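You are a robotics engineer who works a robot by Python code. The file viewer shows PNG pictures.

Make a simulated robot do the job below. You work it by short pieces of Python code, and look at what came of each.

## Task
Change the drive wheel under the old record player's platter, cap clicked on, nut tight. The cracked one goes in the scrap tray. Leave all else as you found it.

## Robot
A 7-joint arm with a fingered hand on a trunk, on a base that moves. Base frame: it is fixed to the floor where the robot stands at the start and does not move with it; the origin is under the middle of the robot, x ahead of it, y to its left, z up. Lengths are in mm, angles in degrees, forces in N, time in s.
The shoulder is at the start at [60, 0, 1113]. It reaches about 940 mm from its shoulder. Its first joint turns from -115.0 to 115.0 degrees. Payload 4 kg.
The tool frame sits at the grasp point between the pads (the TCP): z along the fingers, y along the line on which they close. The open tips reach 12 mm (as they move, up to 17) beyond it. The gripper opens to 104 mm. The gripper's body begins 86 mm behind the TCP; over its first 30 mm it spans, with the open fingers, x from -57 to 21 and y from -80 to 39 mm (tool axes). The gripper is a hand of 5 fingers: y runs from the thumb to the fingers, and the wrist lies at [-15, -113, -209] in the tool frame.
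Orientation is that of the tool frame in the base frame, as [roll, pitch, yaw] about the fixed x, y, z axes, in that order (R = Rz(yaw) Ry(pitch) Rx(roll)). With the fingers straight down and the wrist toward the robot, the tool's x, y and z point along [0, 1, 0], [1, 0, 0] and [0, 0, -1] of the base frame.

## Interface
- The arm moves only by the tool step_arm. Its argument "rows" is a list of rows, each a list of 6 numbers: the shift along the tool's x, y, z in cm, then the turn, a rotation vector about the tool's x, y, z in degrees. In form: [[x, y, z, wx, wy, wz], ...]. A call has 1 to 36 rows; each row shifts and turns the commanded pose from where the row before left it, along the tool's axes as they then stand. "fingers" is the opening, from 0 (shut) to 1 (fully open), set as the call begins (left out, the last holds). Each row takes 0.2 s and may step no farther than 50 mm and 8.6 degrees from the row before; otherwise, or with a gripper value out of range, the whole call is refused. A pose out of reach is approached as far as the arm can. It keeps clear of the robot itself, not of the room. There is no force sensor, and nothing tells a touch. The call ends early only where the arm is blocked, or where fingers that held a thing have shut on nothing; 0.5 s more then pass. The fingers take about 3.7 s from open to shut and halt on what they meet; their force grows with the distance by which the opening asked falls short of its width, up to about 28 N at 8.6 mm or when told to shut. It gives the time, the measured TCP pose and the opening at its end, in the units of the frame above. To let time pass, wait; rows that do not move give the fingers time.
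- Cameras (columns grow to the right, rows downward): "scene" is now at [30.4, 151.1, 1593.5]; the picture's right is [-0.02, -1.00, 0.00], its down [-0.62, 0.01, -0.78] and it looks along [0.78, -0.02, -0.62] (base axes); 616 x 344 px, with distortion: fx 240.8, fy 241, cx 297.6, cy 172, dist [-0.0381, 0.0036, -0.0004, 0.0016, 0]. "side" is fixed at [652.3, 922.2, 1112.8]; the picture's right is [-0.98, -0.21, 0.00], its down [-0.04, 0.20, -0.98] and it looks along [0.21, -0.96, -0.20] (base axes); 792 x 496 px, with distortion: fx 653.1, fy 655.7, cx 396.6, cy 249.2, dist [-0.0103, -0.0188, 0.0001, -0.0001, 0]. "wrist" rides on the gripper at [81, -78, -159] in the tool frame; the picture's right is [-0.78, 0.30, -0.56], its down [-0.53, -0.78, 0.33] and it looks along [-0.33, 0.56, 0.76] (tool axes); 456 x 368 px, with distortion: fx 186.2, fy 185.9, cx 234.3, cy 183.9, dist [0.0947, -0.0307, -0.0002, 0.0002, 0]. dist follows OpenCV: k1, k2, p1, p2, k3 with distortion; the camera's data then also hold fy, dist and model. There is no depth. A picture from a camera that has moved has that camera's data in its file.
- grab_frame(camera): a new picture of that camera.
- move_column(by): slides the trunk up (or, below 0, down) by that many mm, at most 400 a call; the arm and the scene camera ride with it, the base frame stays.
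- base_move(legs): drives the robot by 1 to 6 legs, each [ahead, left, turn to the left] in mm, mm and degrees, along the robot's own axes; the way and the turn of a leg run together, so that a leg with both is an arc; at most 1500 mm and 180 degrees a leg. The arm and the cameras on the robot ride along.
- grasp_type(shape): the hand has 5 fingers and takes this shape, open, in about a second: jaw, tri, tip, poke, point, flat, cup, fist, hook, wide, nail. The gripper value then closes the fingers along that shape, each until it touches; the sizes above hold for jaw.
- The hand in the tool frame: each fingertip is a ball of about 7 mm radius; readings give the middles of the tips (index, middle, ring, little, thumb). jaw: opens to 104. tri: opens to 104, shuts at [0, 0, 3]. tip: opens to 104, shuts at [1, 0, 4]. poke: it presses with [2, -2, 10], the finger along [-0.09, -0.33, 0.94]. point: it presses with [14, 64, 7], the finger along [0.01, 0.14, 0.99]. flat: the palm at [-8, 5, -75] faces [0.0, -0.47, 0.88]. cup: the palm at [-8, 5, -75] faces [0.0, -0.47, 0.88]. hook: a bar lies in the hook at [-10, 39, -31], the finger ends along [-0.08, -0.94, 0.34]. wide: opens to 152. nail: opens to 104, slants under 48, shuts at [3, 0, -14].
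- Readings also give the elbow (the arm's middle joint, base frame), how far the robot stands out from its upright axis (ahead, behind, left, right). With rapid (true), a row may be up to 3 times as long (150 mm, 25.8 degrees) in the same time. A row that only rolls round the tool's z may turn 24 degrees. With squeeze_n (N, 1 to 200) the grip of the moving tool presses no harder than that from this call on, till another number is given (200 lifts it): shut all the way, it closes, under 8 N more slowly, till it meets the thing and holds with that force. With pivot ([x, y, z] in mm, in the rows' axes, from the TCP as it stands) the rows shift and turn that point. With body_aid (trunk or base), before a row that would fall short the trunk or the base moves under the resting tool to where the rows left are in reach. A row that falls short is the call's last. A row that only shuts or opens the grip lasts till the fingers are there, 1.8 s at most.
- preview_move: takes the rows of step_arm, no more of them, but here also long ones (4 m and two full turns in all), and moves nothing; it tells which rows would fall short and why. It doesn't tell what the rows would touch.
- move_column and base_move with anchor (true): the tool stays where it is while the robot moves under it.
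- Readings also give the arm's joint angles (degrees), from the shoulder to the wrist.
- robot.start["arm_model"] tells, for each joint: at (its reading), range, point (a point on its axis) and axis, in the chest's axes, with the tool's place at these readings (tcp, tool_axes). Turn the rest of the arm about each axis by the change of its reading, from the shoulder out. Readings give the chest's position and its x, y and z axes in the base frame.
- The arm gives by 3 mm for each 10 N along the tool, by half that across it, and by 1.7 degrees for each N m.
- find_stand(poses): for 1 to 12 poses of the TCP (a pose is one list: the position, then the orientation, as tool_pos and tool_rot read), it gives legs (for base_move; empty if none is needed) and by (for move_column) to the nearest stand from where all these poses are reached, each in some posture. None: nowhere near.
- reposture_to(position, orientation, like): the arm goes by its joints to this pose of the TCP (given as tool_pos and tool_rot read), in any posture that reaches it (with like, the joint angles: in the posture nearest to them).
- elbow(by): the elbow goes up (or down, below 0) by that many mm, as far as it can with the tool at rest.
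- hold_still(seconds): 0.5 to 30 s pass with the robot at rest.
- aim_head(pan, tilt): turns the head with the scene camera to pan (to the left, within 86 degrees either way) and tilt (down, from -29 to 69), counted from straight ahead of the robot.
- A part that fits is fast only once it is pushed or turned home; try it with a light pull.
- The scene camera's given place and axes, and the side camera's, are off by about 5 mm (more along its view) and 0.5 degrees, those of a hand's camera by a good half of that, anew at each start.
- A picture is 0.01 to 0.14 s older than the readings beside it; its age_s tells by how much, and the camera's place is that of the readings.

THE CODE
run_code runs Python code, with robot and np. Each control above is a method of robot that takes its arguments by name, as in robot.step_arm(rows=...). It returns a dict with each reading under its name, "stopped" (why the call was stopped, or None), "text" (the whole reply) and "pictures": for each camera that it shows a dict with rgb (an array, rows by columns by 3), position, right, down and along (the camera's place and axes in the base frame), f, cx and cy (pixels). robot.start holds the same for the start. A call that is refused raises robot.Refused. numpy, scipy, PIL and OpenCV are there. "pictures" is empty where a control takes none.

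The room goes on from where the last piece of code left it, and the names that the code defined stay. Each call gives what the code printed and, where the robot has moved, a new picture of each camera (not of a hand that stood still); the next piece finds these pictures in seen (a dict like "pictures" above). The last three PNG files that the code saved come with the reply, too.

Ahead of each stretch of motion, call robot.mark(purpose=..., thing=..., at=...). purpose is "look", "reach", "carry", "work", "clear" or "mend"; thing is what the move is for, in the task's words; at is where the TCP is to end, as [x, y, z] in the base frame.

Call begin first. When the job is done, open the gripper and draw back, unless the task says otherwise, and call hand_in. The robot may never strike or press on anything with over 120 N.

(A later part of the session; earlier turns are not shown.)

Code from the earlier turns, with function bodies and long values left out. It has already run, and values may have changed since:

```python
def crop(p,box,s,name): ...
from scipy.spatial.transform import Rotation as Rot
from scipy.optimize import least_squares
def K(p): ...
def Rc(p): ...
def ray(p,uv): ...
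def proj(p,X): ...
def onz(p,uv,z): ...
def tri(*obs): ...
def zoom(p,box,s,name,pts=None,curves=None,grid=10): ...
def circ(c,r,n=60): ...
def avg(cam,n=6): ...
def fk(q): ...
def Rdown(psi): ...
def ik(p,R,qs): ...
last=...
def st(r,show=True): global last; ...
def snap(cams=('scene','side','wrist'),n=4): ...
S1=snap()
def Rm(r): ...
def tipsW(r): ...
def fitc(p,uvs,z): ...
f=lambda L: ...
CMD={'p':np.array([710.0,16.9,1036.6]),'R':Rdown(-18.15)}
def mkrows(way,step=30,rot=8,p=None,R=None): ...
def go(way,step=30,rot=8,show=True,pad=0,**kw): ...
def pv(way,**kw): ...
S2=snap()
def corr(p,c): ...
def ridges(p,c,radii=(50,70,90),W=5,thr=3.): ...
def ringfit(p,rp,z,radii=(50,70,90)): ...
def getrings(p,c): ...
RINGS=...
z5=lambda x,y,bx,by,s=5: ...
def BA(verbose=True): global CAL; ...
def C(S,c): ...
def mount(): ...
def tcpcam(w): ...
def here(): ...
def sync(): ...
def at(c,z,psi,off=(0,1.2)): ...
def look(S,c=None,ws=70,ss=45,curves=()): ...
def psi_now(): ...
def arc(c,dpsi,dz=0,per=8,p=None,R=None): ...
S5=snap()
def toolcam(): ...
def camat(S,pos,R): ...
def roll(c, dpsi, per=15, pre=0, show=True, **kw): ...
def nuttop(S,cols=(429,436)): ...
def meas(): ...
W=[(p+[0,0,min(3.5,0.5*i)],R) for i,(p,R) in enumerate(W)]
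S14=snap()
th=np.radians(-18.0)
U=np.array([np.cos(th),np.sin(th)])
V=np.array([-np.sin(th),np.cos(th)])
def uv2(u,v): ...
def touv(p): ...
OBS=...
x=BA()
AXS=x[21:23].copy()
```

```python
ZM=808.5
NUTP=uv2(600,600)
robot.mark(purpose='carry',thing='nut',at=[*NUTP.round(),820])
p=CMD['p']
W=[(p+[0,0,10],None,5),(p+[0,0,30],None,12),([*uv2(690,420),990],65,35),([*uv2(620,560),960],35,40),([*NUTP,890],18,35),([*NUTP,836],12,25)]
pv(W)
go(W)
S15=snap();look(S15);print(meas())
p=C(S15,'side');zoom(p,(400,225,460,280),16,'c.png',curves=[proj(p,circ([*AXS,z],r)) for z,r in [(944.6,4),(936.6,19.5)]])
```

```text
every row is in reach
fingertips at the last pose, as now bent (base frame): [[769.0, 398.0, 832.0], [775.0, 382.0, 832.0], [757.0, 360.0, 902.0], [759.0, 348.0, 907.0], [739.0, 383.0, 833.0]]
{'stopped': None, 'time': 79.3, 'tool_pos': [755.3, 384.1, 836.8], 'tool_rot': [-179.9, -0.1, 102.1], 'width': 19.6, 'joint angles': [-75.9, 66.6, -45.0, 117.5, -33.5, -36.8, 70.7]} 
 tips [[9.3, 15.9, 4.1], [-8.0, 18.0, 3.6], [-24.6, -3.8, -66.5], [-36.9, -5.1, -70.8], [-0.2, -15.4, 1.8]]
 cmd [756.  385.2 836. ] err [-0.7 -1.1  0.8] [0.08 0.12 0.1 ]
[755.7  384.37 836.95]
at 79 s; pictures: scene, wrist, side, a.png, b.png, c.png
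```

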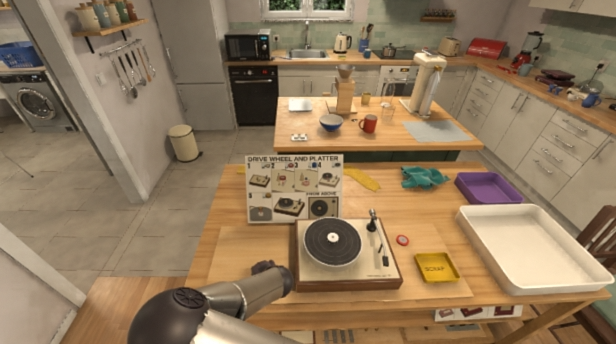

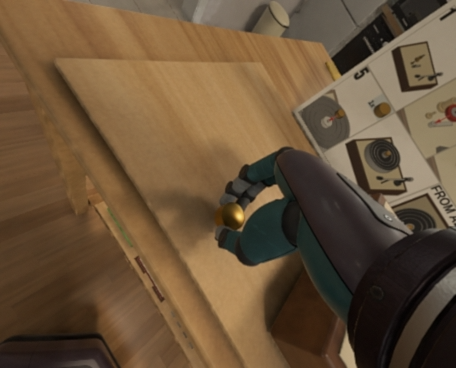

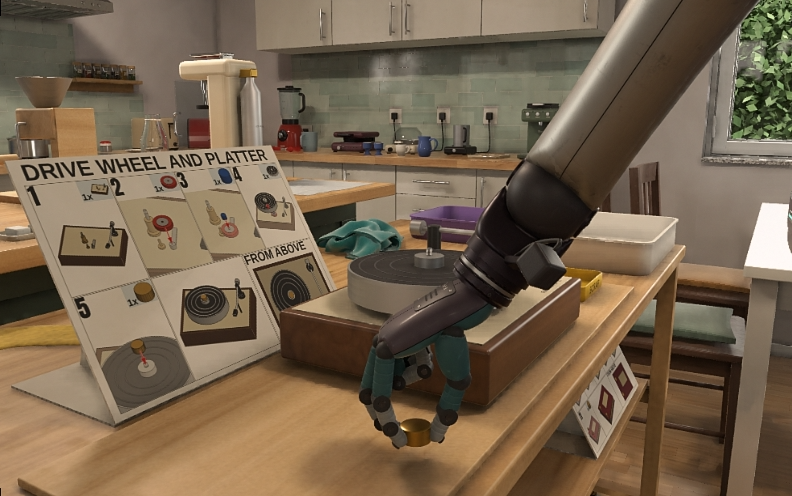

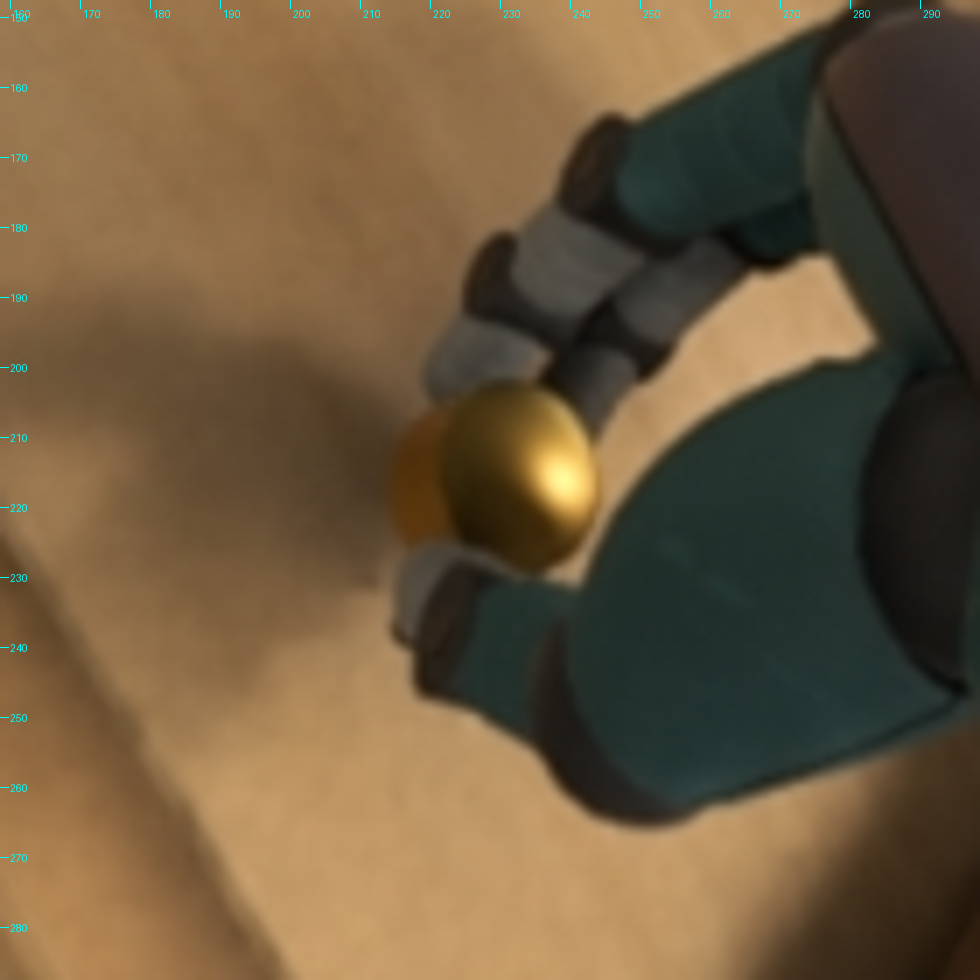

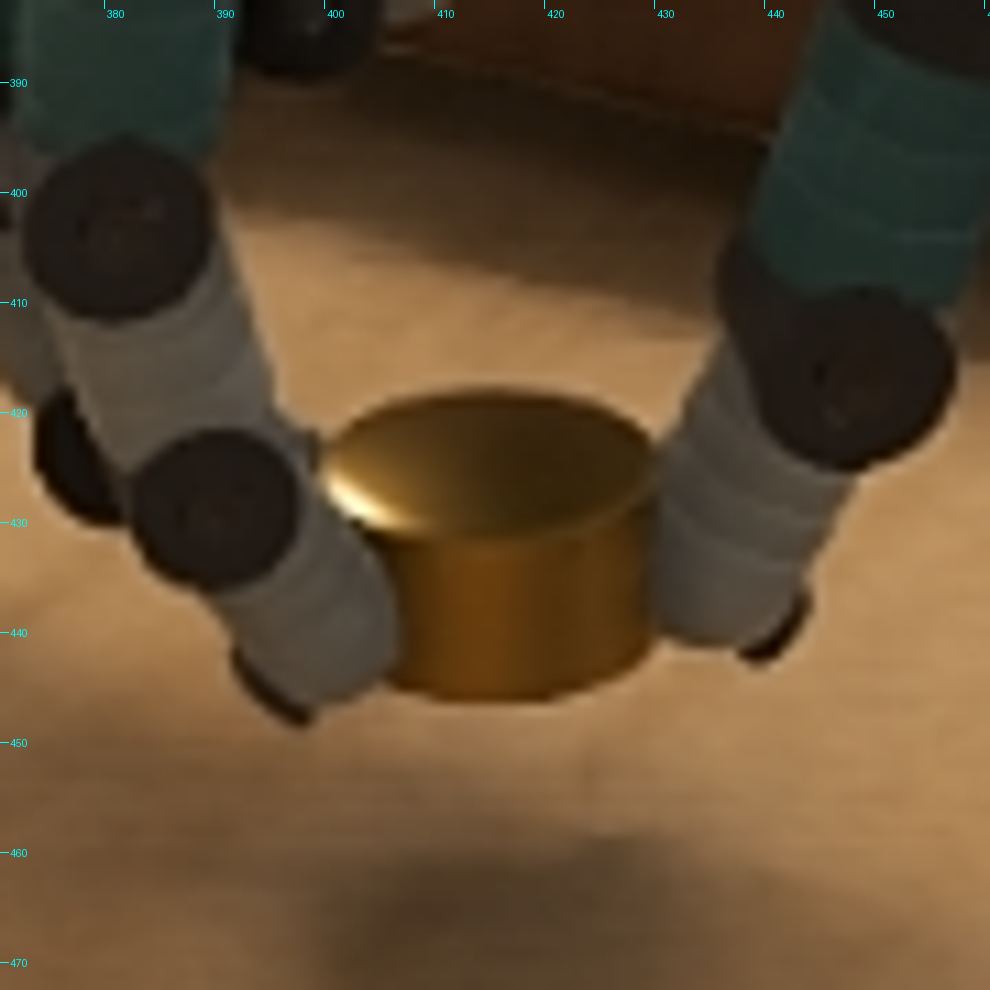

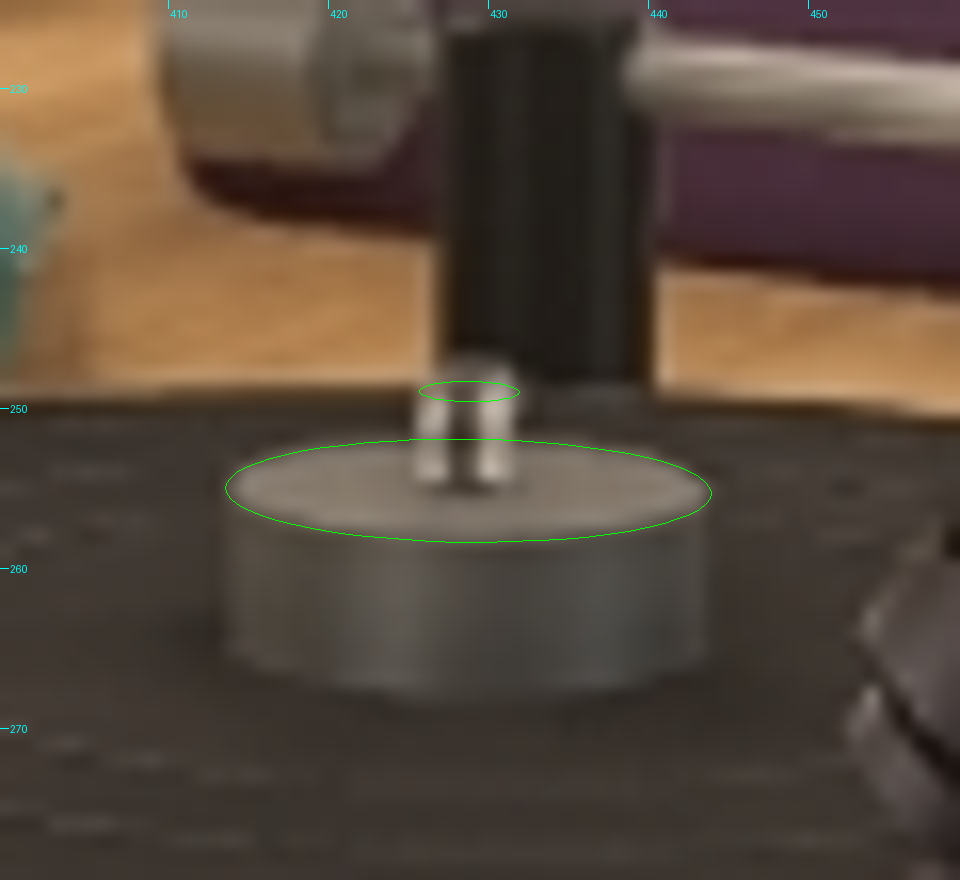

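```python
print(tri((C(S15,'wrist'),(232.6,215.5)),(C(S15,'side'),(415.3,424.5))))
zoom(S15['wrist'],(30,40,310,130),5,'a.png')
zoom(S15['side'],(0,400,160,496),6,'b.png')
```

```text
(array([757.7, 384.3, 840.8]), [0.6, 0.6])
at 79 s; pictures: a.png, b.png
```

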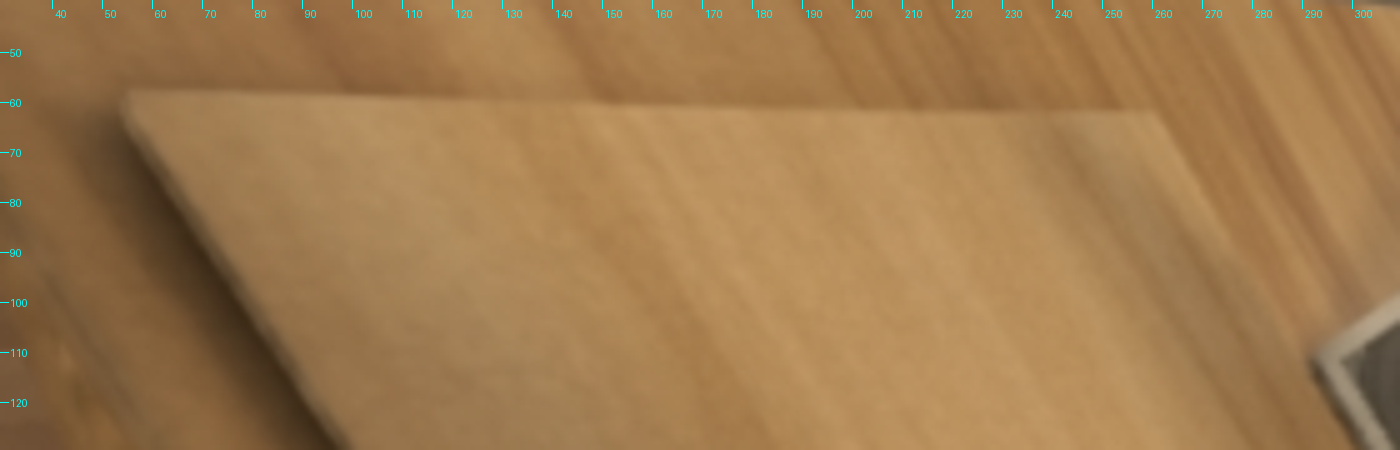

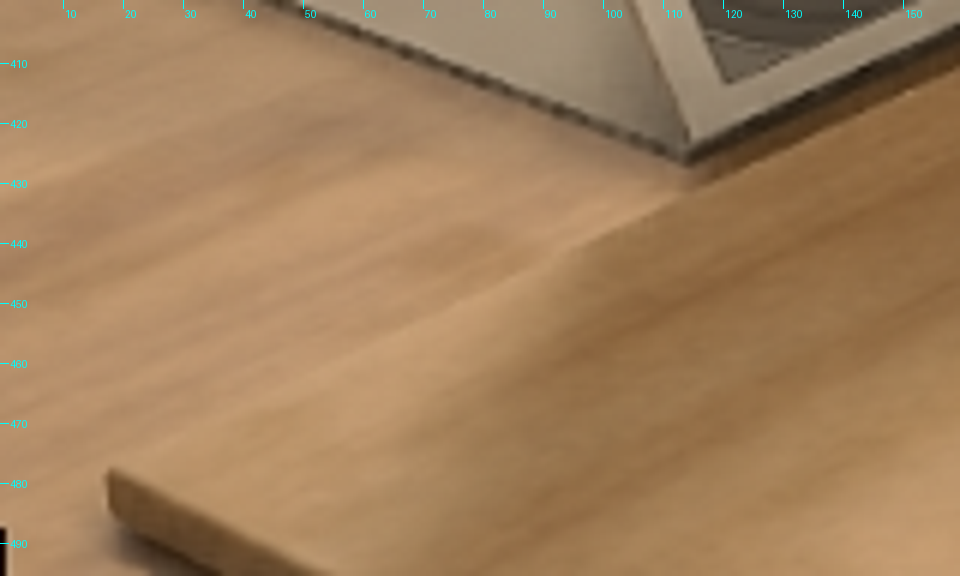

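```python
OBS=OBS[:-1]+[(0,'side','mBL',z5(106,466,0,400,6),.6),(15,'wrist','mBL',z5(1156,111,30,40),.6),(15,'wrist','mFL',z5(124,89,30,40),.6),(15,'wrist','n15',(232.6,215.5),.5),(15,'side','n15',(415.3,424.5),.5)]
x=BA(False);AXS=x[21:23].copy()
go([([*NUTP,822],12,7),([*NUTP,818],12,2)])
print(meas());S16=snap();look(S16)
```

```text
{'wrist': array([ 3.56,  0.1 ,  2.34,  0.32,  0.27, -0.09,  0.03]), 'side': array([-2.26, -2.33,  2.99,  0.12,  0.29,  0.08,  0.07]), 'scene': array([-1.56,  0.47,  4.78,  0.31,  0.04, -0.06,  0.03])}
platter [794.21 109.75 924.77  49.96  69.93  89.9 ] [0.22 0.21 0.58 0.12 0.16 0.21]
BL [952.8  187.48 879.83]
BR [ 850.34 -131.98  878.34]
FL [709.85 266.15 879.11]
FR [606.84 -53.57 878.46]
mBL [1087.34  493.88  807.95]
mFL [772.51 593.99 811.02]
mFR [ 485.93 -296.43  807.56]
n15 [757.72 384.35 840.84]
nut [794.47 109.82 950.67]
{'stopped': None, 'time': 80.5, 'tool_pos': [755.1, 385.4, 820.5], 'tool_rot': [179.9, -0.1, 101.9], 'width': 19.8, 'joint angles': [-75.6, 69.3, -44.0, 116.4, -30.8, -37.6, 69.8]} 
 tips [[9.3, 15.9, 4.1], [-8.0, 18.0, 3.6], [-24.6, -3.8, -66.5], [-36.9, -5.1, -70.8], [-0.2, -15.4, 1.8]]
 cmd [756.  385.2 818. ] err [-0.9  0.2  2.5] [ 0.12 -0.08 -0.1 ]
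[754.97 385.26 820.54]
at 81 s; pictures: scene, wrist, side, a.png, b.png
```

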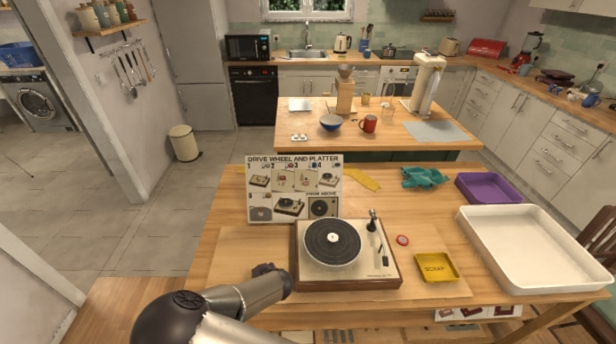

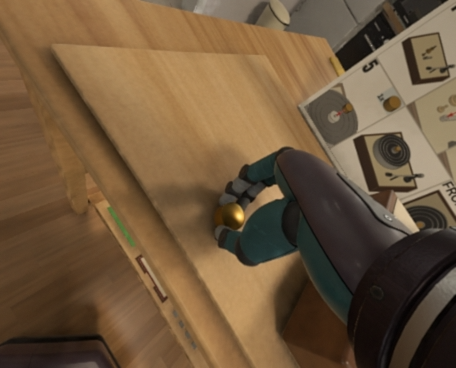

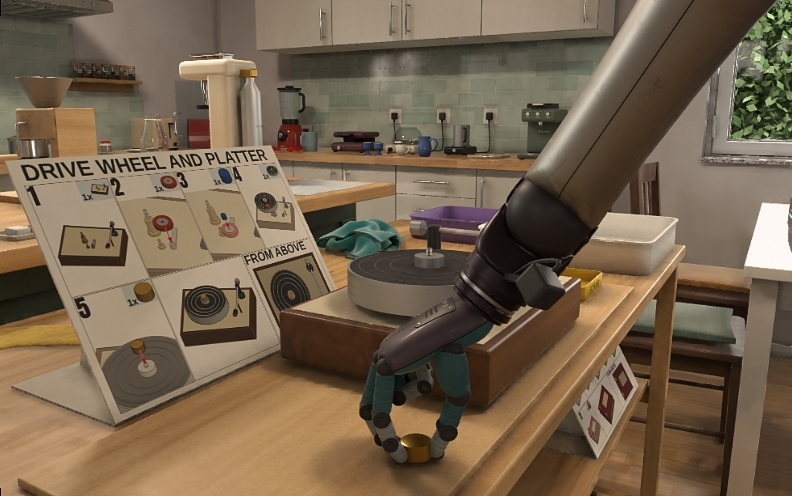

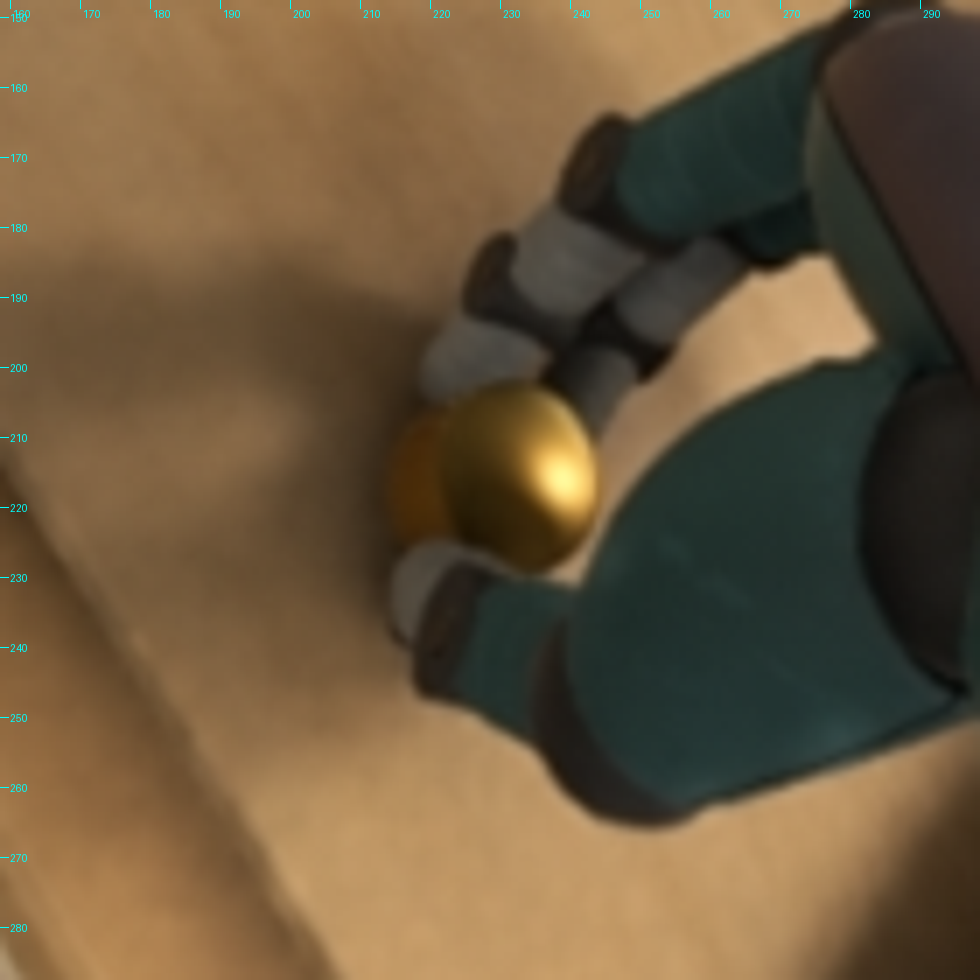

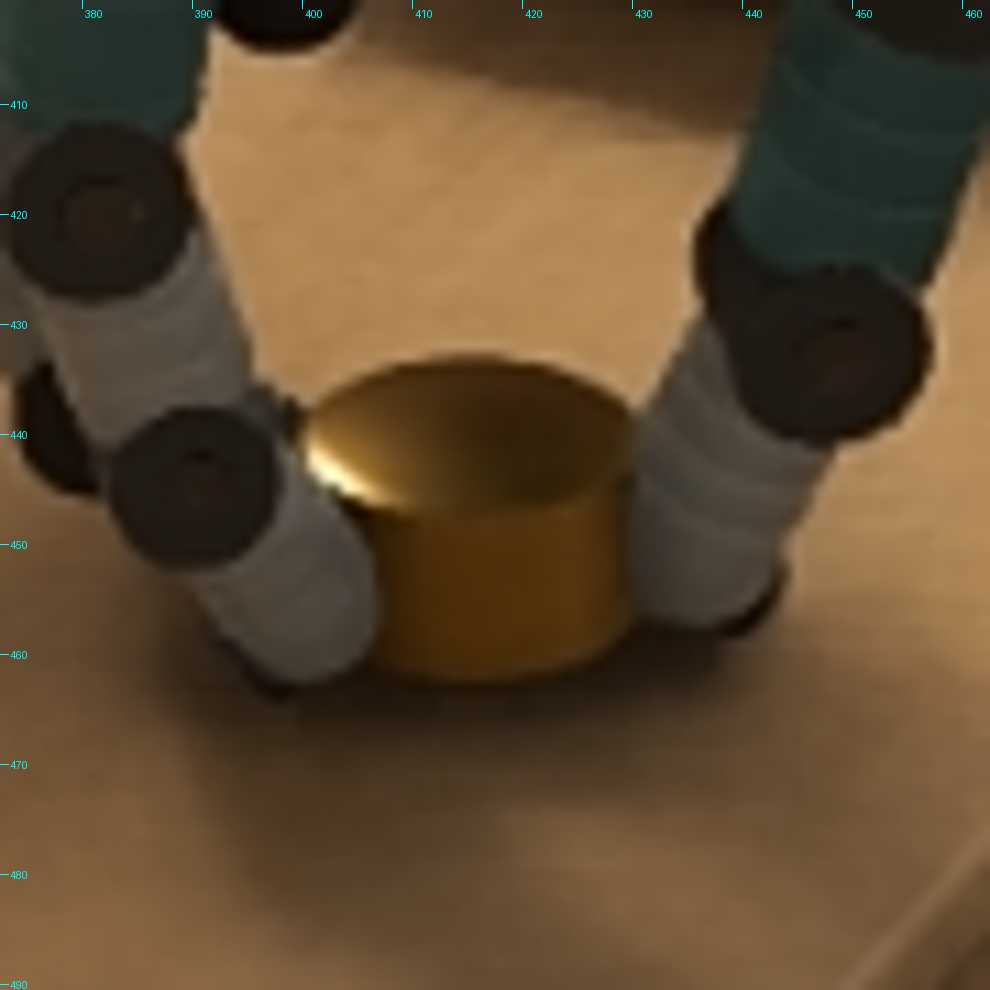

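```python
robot.mark(purpose='clear',thing='nut',at=[*NUTP.round(),820])
go([([*NUTP,819.5],12)],fingers=0.36,show=False)
robot.mark(purpose='reach',thing='platter',at=[793,109,936])
W=[([*NUTP,840],12,12),([*NUTP,890],12,30),([*uv2(620,550),955],12,40),([*uv2(690,410),980],12,40),(at(AXS,968,12),12,30),(at(AXS,946,12),12,12)]
go(W,fingers=0.55)
S17=snap();print(meas());look(S17,curves=[circ([*AXS,936.7],19.5)])
RINGS[17]=getrings(C(S17,'wrist'),[*AXS,924.7])
zoom(S17['side'],(385,420,445,480),16,'c.png')
```

```text
{'stopped': None, 'time': 85.0, 'tool_pos': [794.1, 109.2, 945.3], 'tool_rot': [-179.9, -0.1, 102.0], 'width': 57.6, 'joint angles': [-33.5, 52.3, -52.7, 110.1, -75.1, -53.2, 67.9]} 
 tips [[8.7, 36.1, 3.6], [-8.5, 36.3, 4.5], [-25.4, -6.9, -56.5], [-35.7, -9.5, -62.0], [0.4, -37.1, 2.8]]
 cmd [793.  109.5 946. ] err [ 1.1 -0.3 -0.7] [0.08 0.12 0.  ]
[793.94 109.52 945.53]
rings [794.33 110.31 924.79] 122 0.4000639003902734
at 85 s; pictures: scene, wrist, side, a.png, b.png, c.png
```

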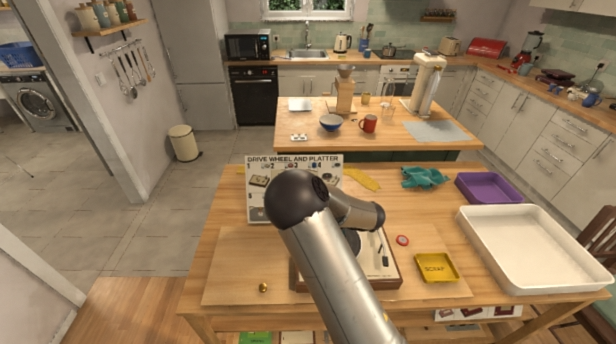

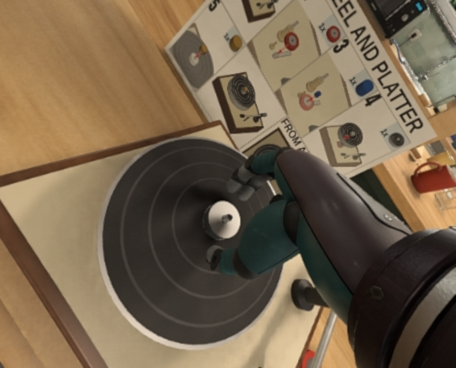

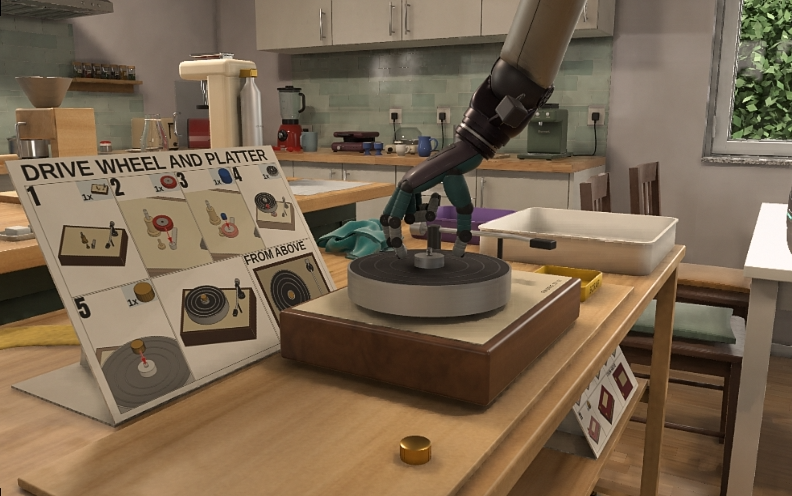

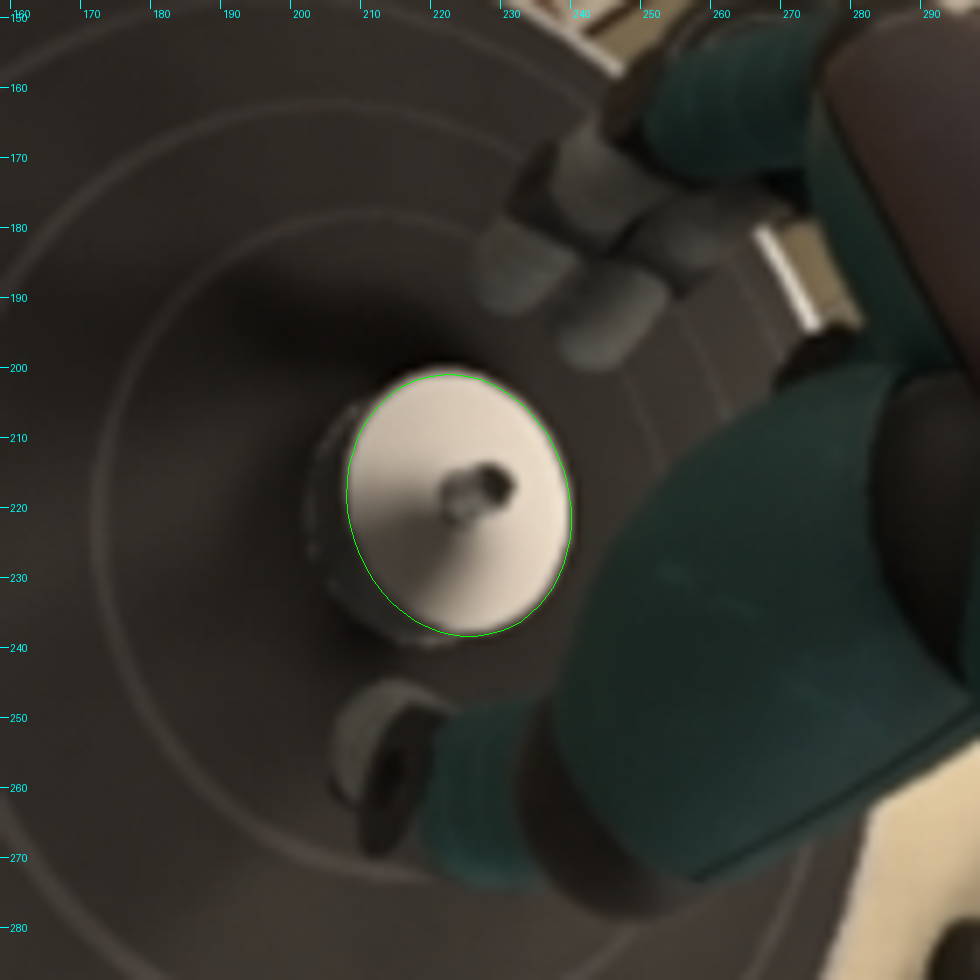

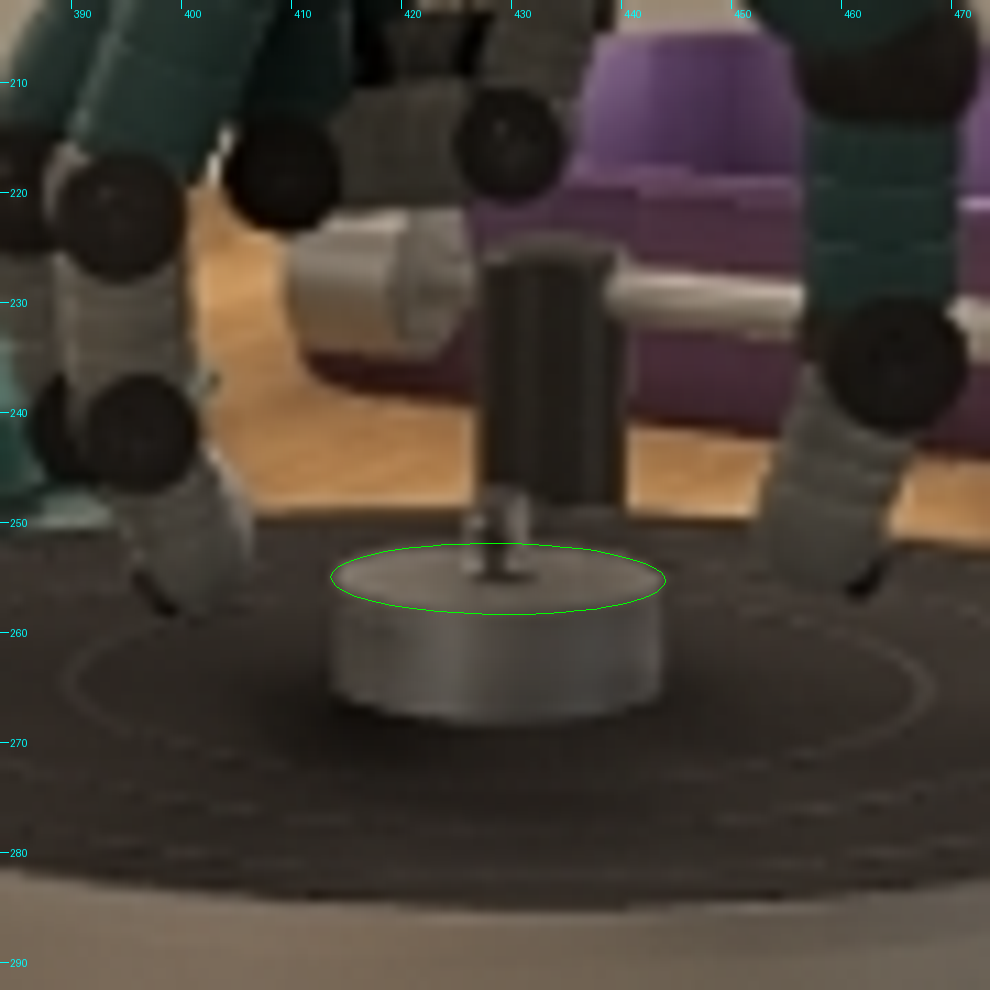

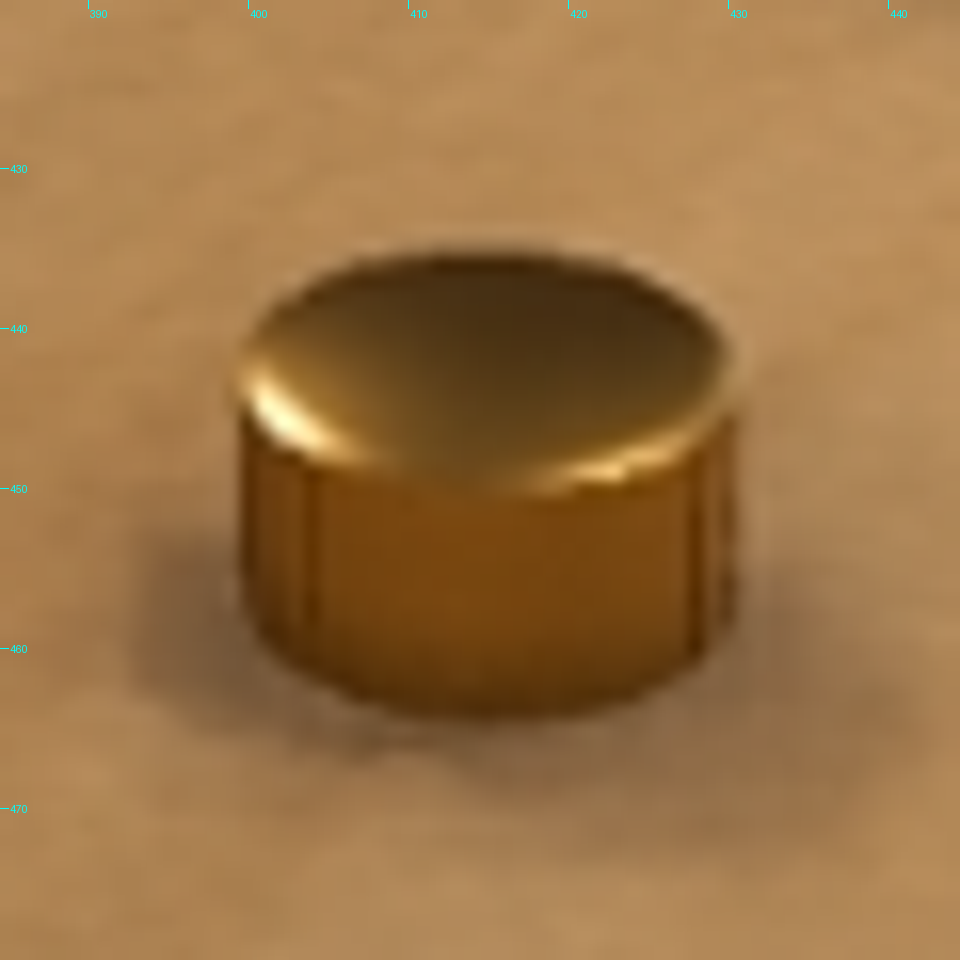

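```python
MT,MR,_=mount();print(MT)
def TC(S=None):
    p=toolcam()
    if S is not None: p['rgb']=S['wrist']['rgb']
    return corr(p,CAL['wrist'])
def ringtool(S,g=(0,1,11)):
    p=TC(S);rp=ridges(p,g);x,e=ringfit(p,rp,g[2]);rp=ridges(p,x,W=2.5)
    D=np.array([ray(p,u)[1] for k,u in rp]);o=p['position'];rr=np.array([(50,70,90)[k] for k,u in rp])
    def f(x):
        n=np.array([np.radians(x[3]),np.radians(x[4]),1]);X=o+D*(((x[:3]-o)@n)/(D@n))[:,None];return np.linalg.norm(X-x[:3],axis=1)-rr
    s=least_squares(f,np.r_[x,0,0],loss='soft_l1',f_scale=.3);return s.x,len(rp),s.fun.std().round(2)
print(ringtool(S17,(0,1,21)))
CMD['p']=0.3*CMD['p']+0.7*meas()
go([(at(AXS,936.2,12),12)],step=4,fingers=0.5)
go([(CMD['p'],None)],fingers=0.0,squeeze_n=200,pad=1)
S18=snap();print(meas(),ringtool(S18));look(S18,curves=[circ([*AXS,936.7],19.5)])
```

```text
[  80.88  -78.06 -158.75]
(array([ 0.26,  0.6 , 21.03, -0.08,  0.09]), 124, np.float64(0.26))
{'stopped': None, 'time': 85.9, 'tool_pos': [791.5, 110.0, 937.6], 'tool_rot': [180.0, -0.1, 101.9], 'width': 51.4, 'joint angles': [-33.1, 53.3, -51.8, 110.2, -73.5, -53.1, 66.6]} 
 tips [[9.3, 33.1, 3.9], [-8.6, 32.5, 3.9], [-25.2, -6.2, -54.6], [-35.7, -7.4, -61.7], [0.4, -33.9, 2.3]]
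 cmd [793.  109.5 936.2] err [-1.5  0.5  1.4] [ 0.1   0.02 -0.1 ]
{'stopped': None, 'time': 88.1, 'tool_pos': [792.4, 110.2, 935.6], 'tool_rot': [180.0, -0.1, 102.0], 'width': 28.5, 'joint angles': [-32.9, 53.5, -51.7, 110.1, -73.4, -53.2, 66.5]} 
 tips [[9.6, 22.2, 4.2], [-9.1, 22.4, 3.4], [-24.1, -7.0, -62.5], [-35.7, -7.3, -69.5], [1.7, -21.7, 2.5]]
 cmd [793.  109.5 936.2] err [-0.6  0.7 -0.6] [0.1  0.02 0.  ]
[792.51 110.3  936.02] (array([-0.5 ,  1.63, 11.44, -0.06,  0.07]), 128, np.float64(0.23))
at 88 s; pictures: scene, wrist, side, a.png, b.png
```

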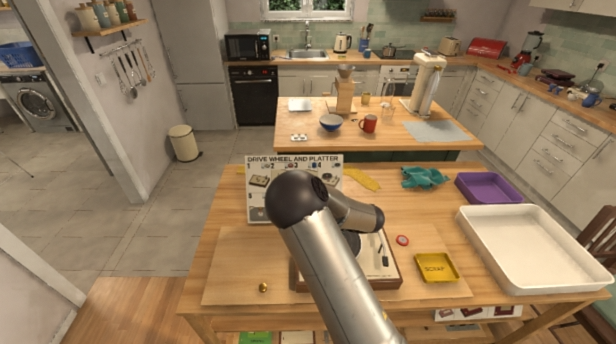

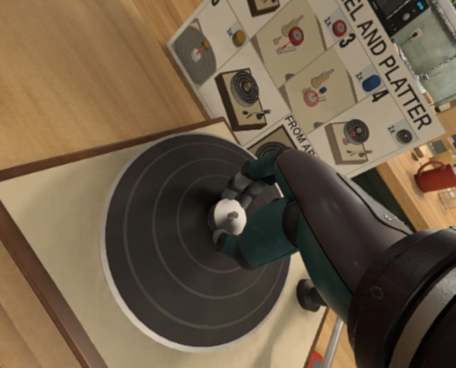

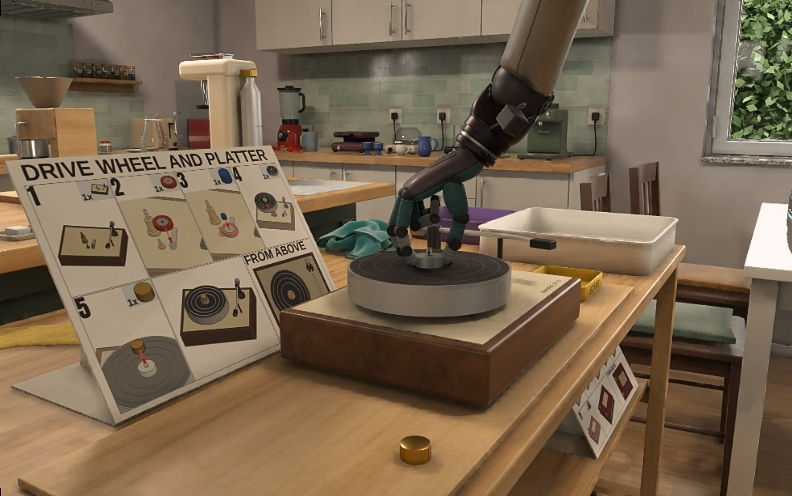

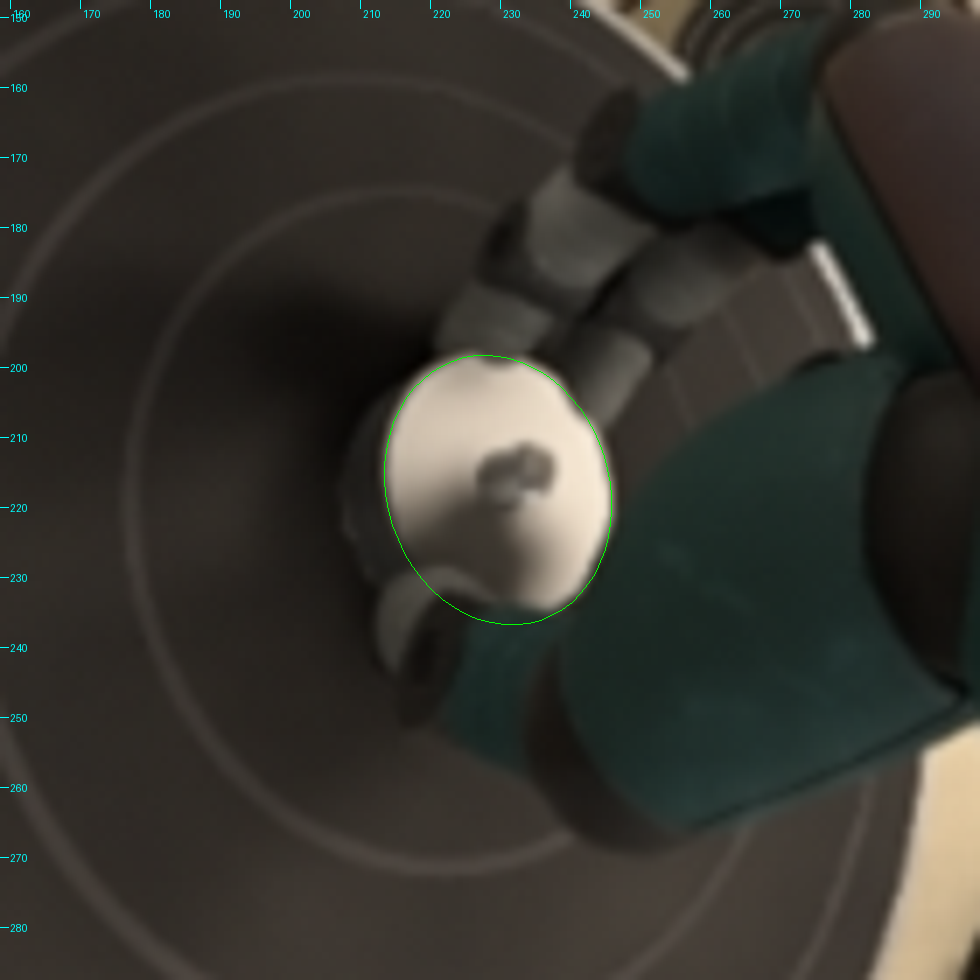

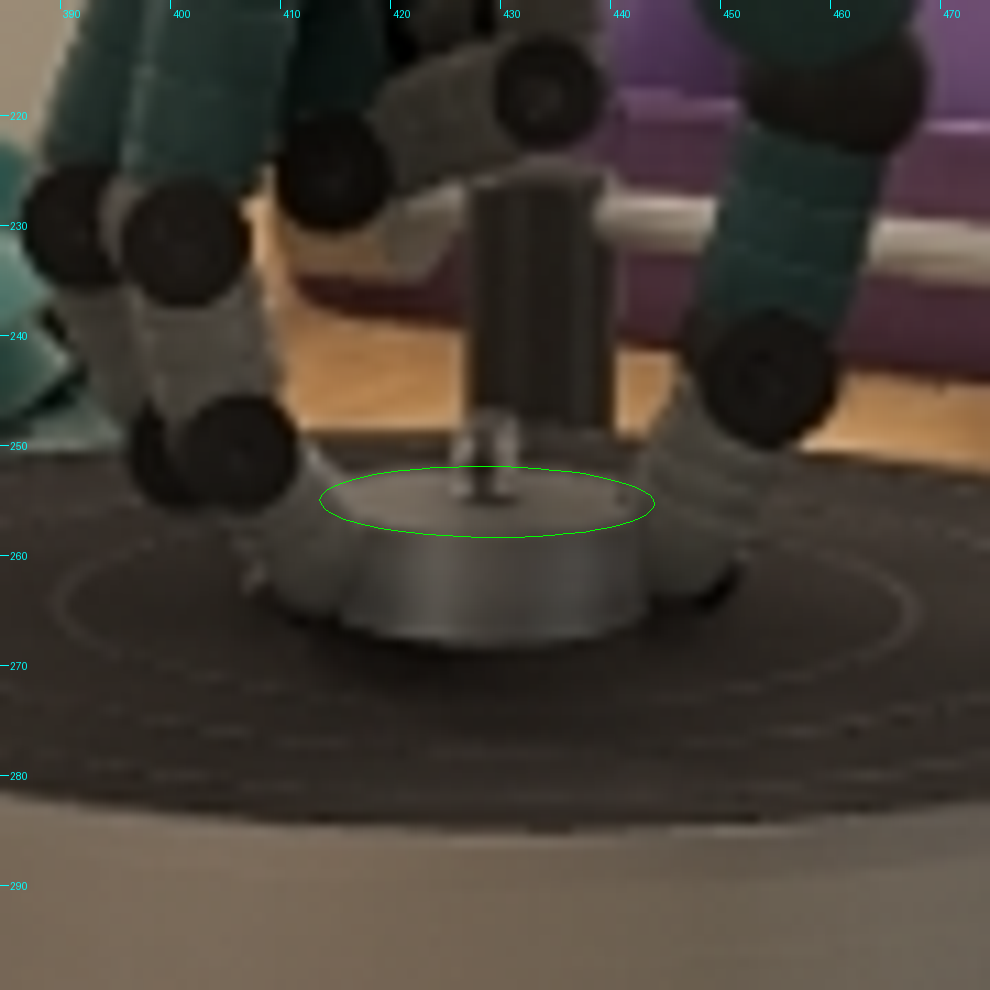

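```python
PLP=uv2(762,660)
robot.mark(purpose='carry',thing='platter',at=[*PLP.round(),858])
p=CMD['p'].copy()
go([(p+[0,0,6],None,2),(p+[0,0,18],None,4)])
S19=snap();print(meas(),ringtool(S19));look(S19,ss=90)
```

```text
{'stopped': None, 'time': 90.5, 'tool_pos': [793.7, 109.5, 954.0], 'tool_rot': [-179.9, -0.1, 101.9], 'width': 26.1, 'joint angles': [-34.4, 51.5, -54.0, 110.3, -76.3, -53.6, 69.1]} 
 tips [[9.6, 22.2, 4.2], [-8.6, 22.3, 3.7], [-24.9, -5.4, -64.1], [-37.1, -4.6, -69.8], [1.3, -20.8, 2.2]]
 cmd [793.  109.5 954.2] err [ 0.7 -0.  -0.2] [ 0.08  0.12 -0.1 ]
[792.82 109.73 954.55] (array([-0.23,  1.79, 12.11,  0.75, -0.08]), 125, np.float64(0.3))
at 90 s; pictures: scene, wrist, side, a.png, b.png
```

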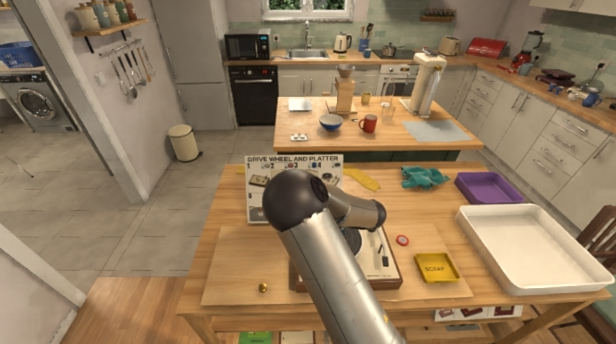

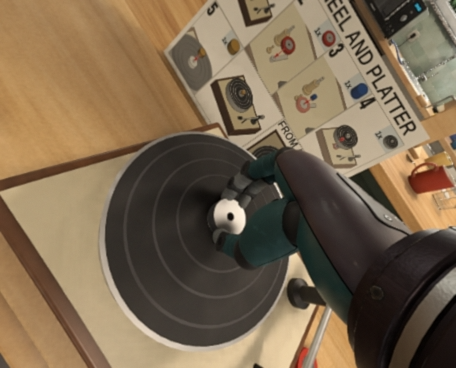

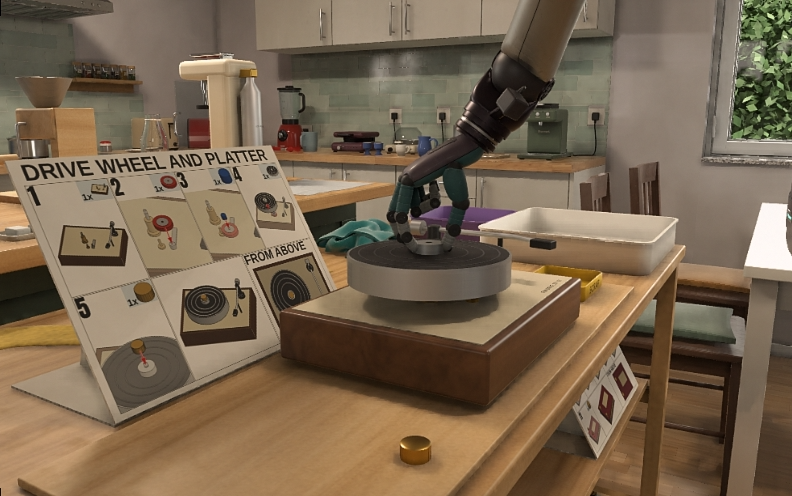

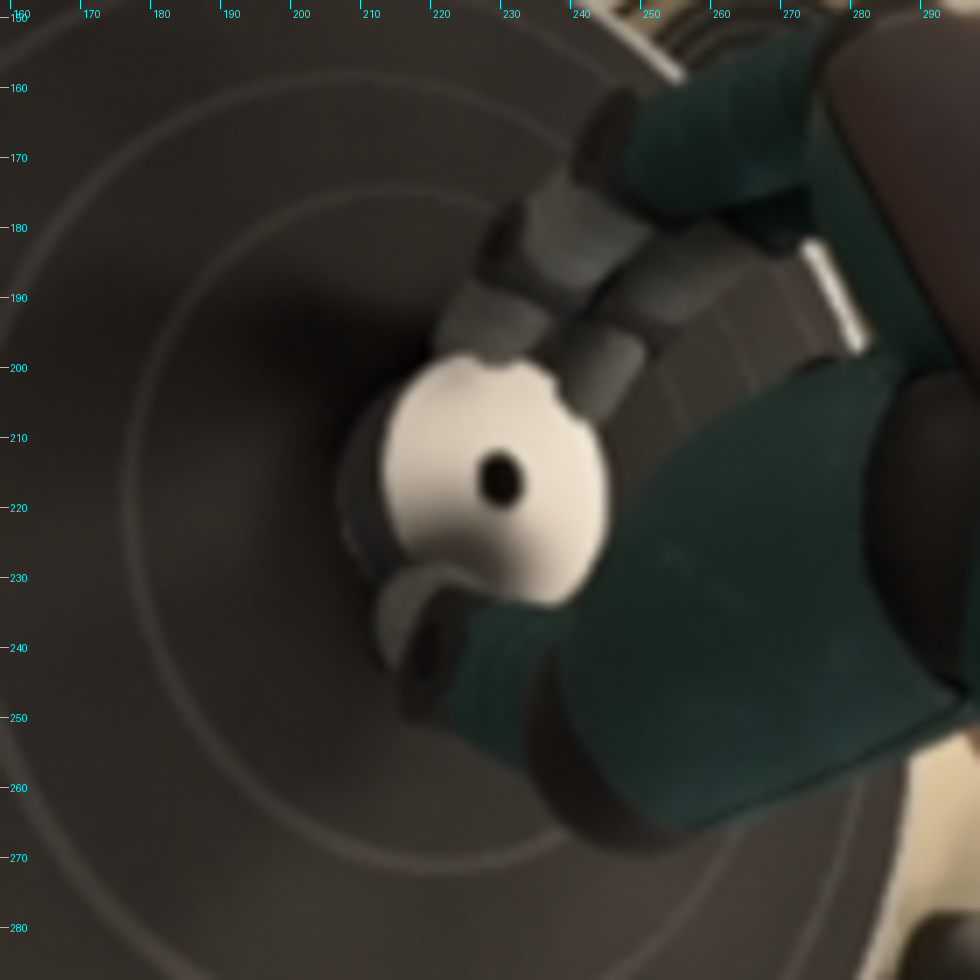

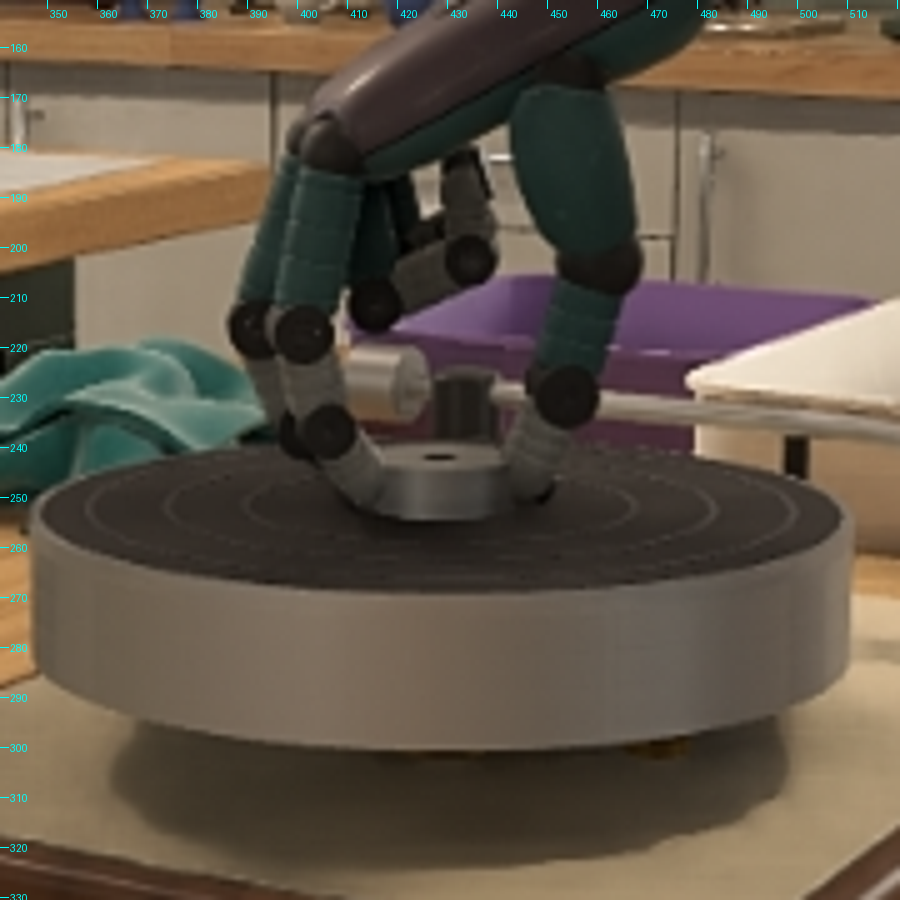

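```python
def smooth(pts,psi=None,vmax=30,acc=8,rad=25,v0=3,v1=3,turn=(0,1)):
    pts=np.array([CMD['p']]+[np.array(q,float) for q in pts]);path=[pts[0]]
    for i in range(1,len(pts)-1):
        a,b,c=pts[i-1:i+2];la,lc=np.linalg.norm(a-b),np.linalg.norm(c-b);r=min(rad,la/2,lc/2)
        A=b+(a-b)*r/la;B=b+(c-b)*r/lc
        path+=[(1-t)**2*A+2*t*(1-t)*b+t*t*B for t in np.linspace(0,1,9)]
    path=np.array(path+[pts[-1]]);s=np.r_[0,np.cumsum(np.linalg.norm(np.diff(path,axis=0),axis=1))];L=s[-1]
    g=np.linspace(0,L,500);v=np.minimum(vmax,np.minimum(np.sqrt(v0**2+2*acc*g),np.sqrt(v1**2+2*acc*(L-g))))
    T=np.r_[0,np.cumsum(np.diff(g)/((v[1:]+v[:-1])/2))];n=int(np.ceil(T[-1]));ss=np.interp(np.linspace(0,T[-1],n+1)[1:],T,g)
    R0=CMD['R'];R1=R0 if psi is None else (Rdown(psi) if np.isscalar(psi) else psi);rv=Rot.from_matrix(R0.T@R1).as_rotvec()
    return [([np.interp(q,s,path[:,k]) for k in range(3)],R0@Rot.from_rotvec(rv*np.clip(((i+1)/n-turn[0])/(turn[1]-turn[0]),0,1)).as_matrix(),49) for i,q in enumerate(ss)]
p=CMD['p'].copy()
W=smooth([[p[0],p[1],1022],[*uv2(750,600),1022],[*PLP,960],[*PLP,868]],vmax=24,acc=4,rad=16)
print(len(W));pv(W)
go(W)
S20=snap();print(meas(),ringtool(S20));look(S20,ss=130)
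```

```text
26
every row is in reach
fingertips at the last pose, as now bent (base frame): [[947.0, 406.0, 864.0], [951.0, 389.0, 864.0], [928.0, 367.0, 933.0], [930.0, 355.0, 938.0], [907.0, 389.0, 866.0]]
{'stopped': None, 'time': 96.8, 'tool_pos': [927.8, 394.0, 867.9], 'tool_rot': [-179.9, -0.1, 101.9], 'width': 25.8, 'joint angles': [-60.0, 69.5, -45.5, 84.8, -73.9, -28.3, 106.7]} 
 tips [[9.6, 22.2, 4.2], [-9.3, 23.4, 3.7], [-25.8, -4.7, -65.9], [-37.2, -4.5, -71.4], [-0.2, -19.9, 2.1]]
 cmd [928.7 392.2 868. ] err [-0.9  1.8 -0.1] [ 0.08  0.12 -0.1 ]
[927.87 392.94 867.65] (array([-0.57,  1.89, 12.1 ,  0.96, -0.17]), 130, np.float64(0.38))
at 97 s; pictures: scene, wrist, side, a.png, b.png
```

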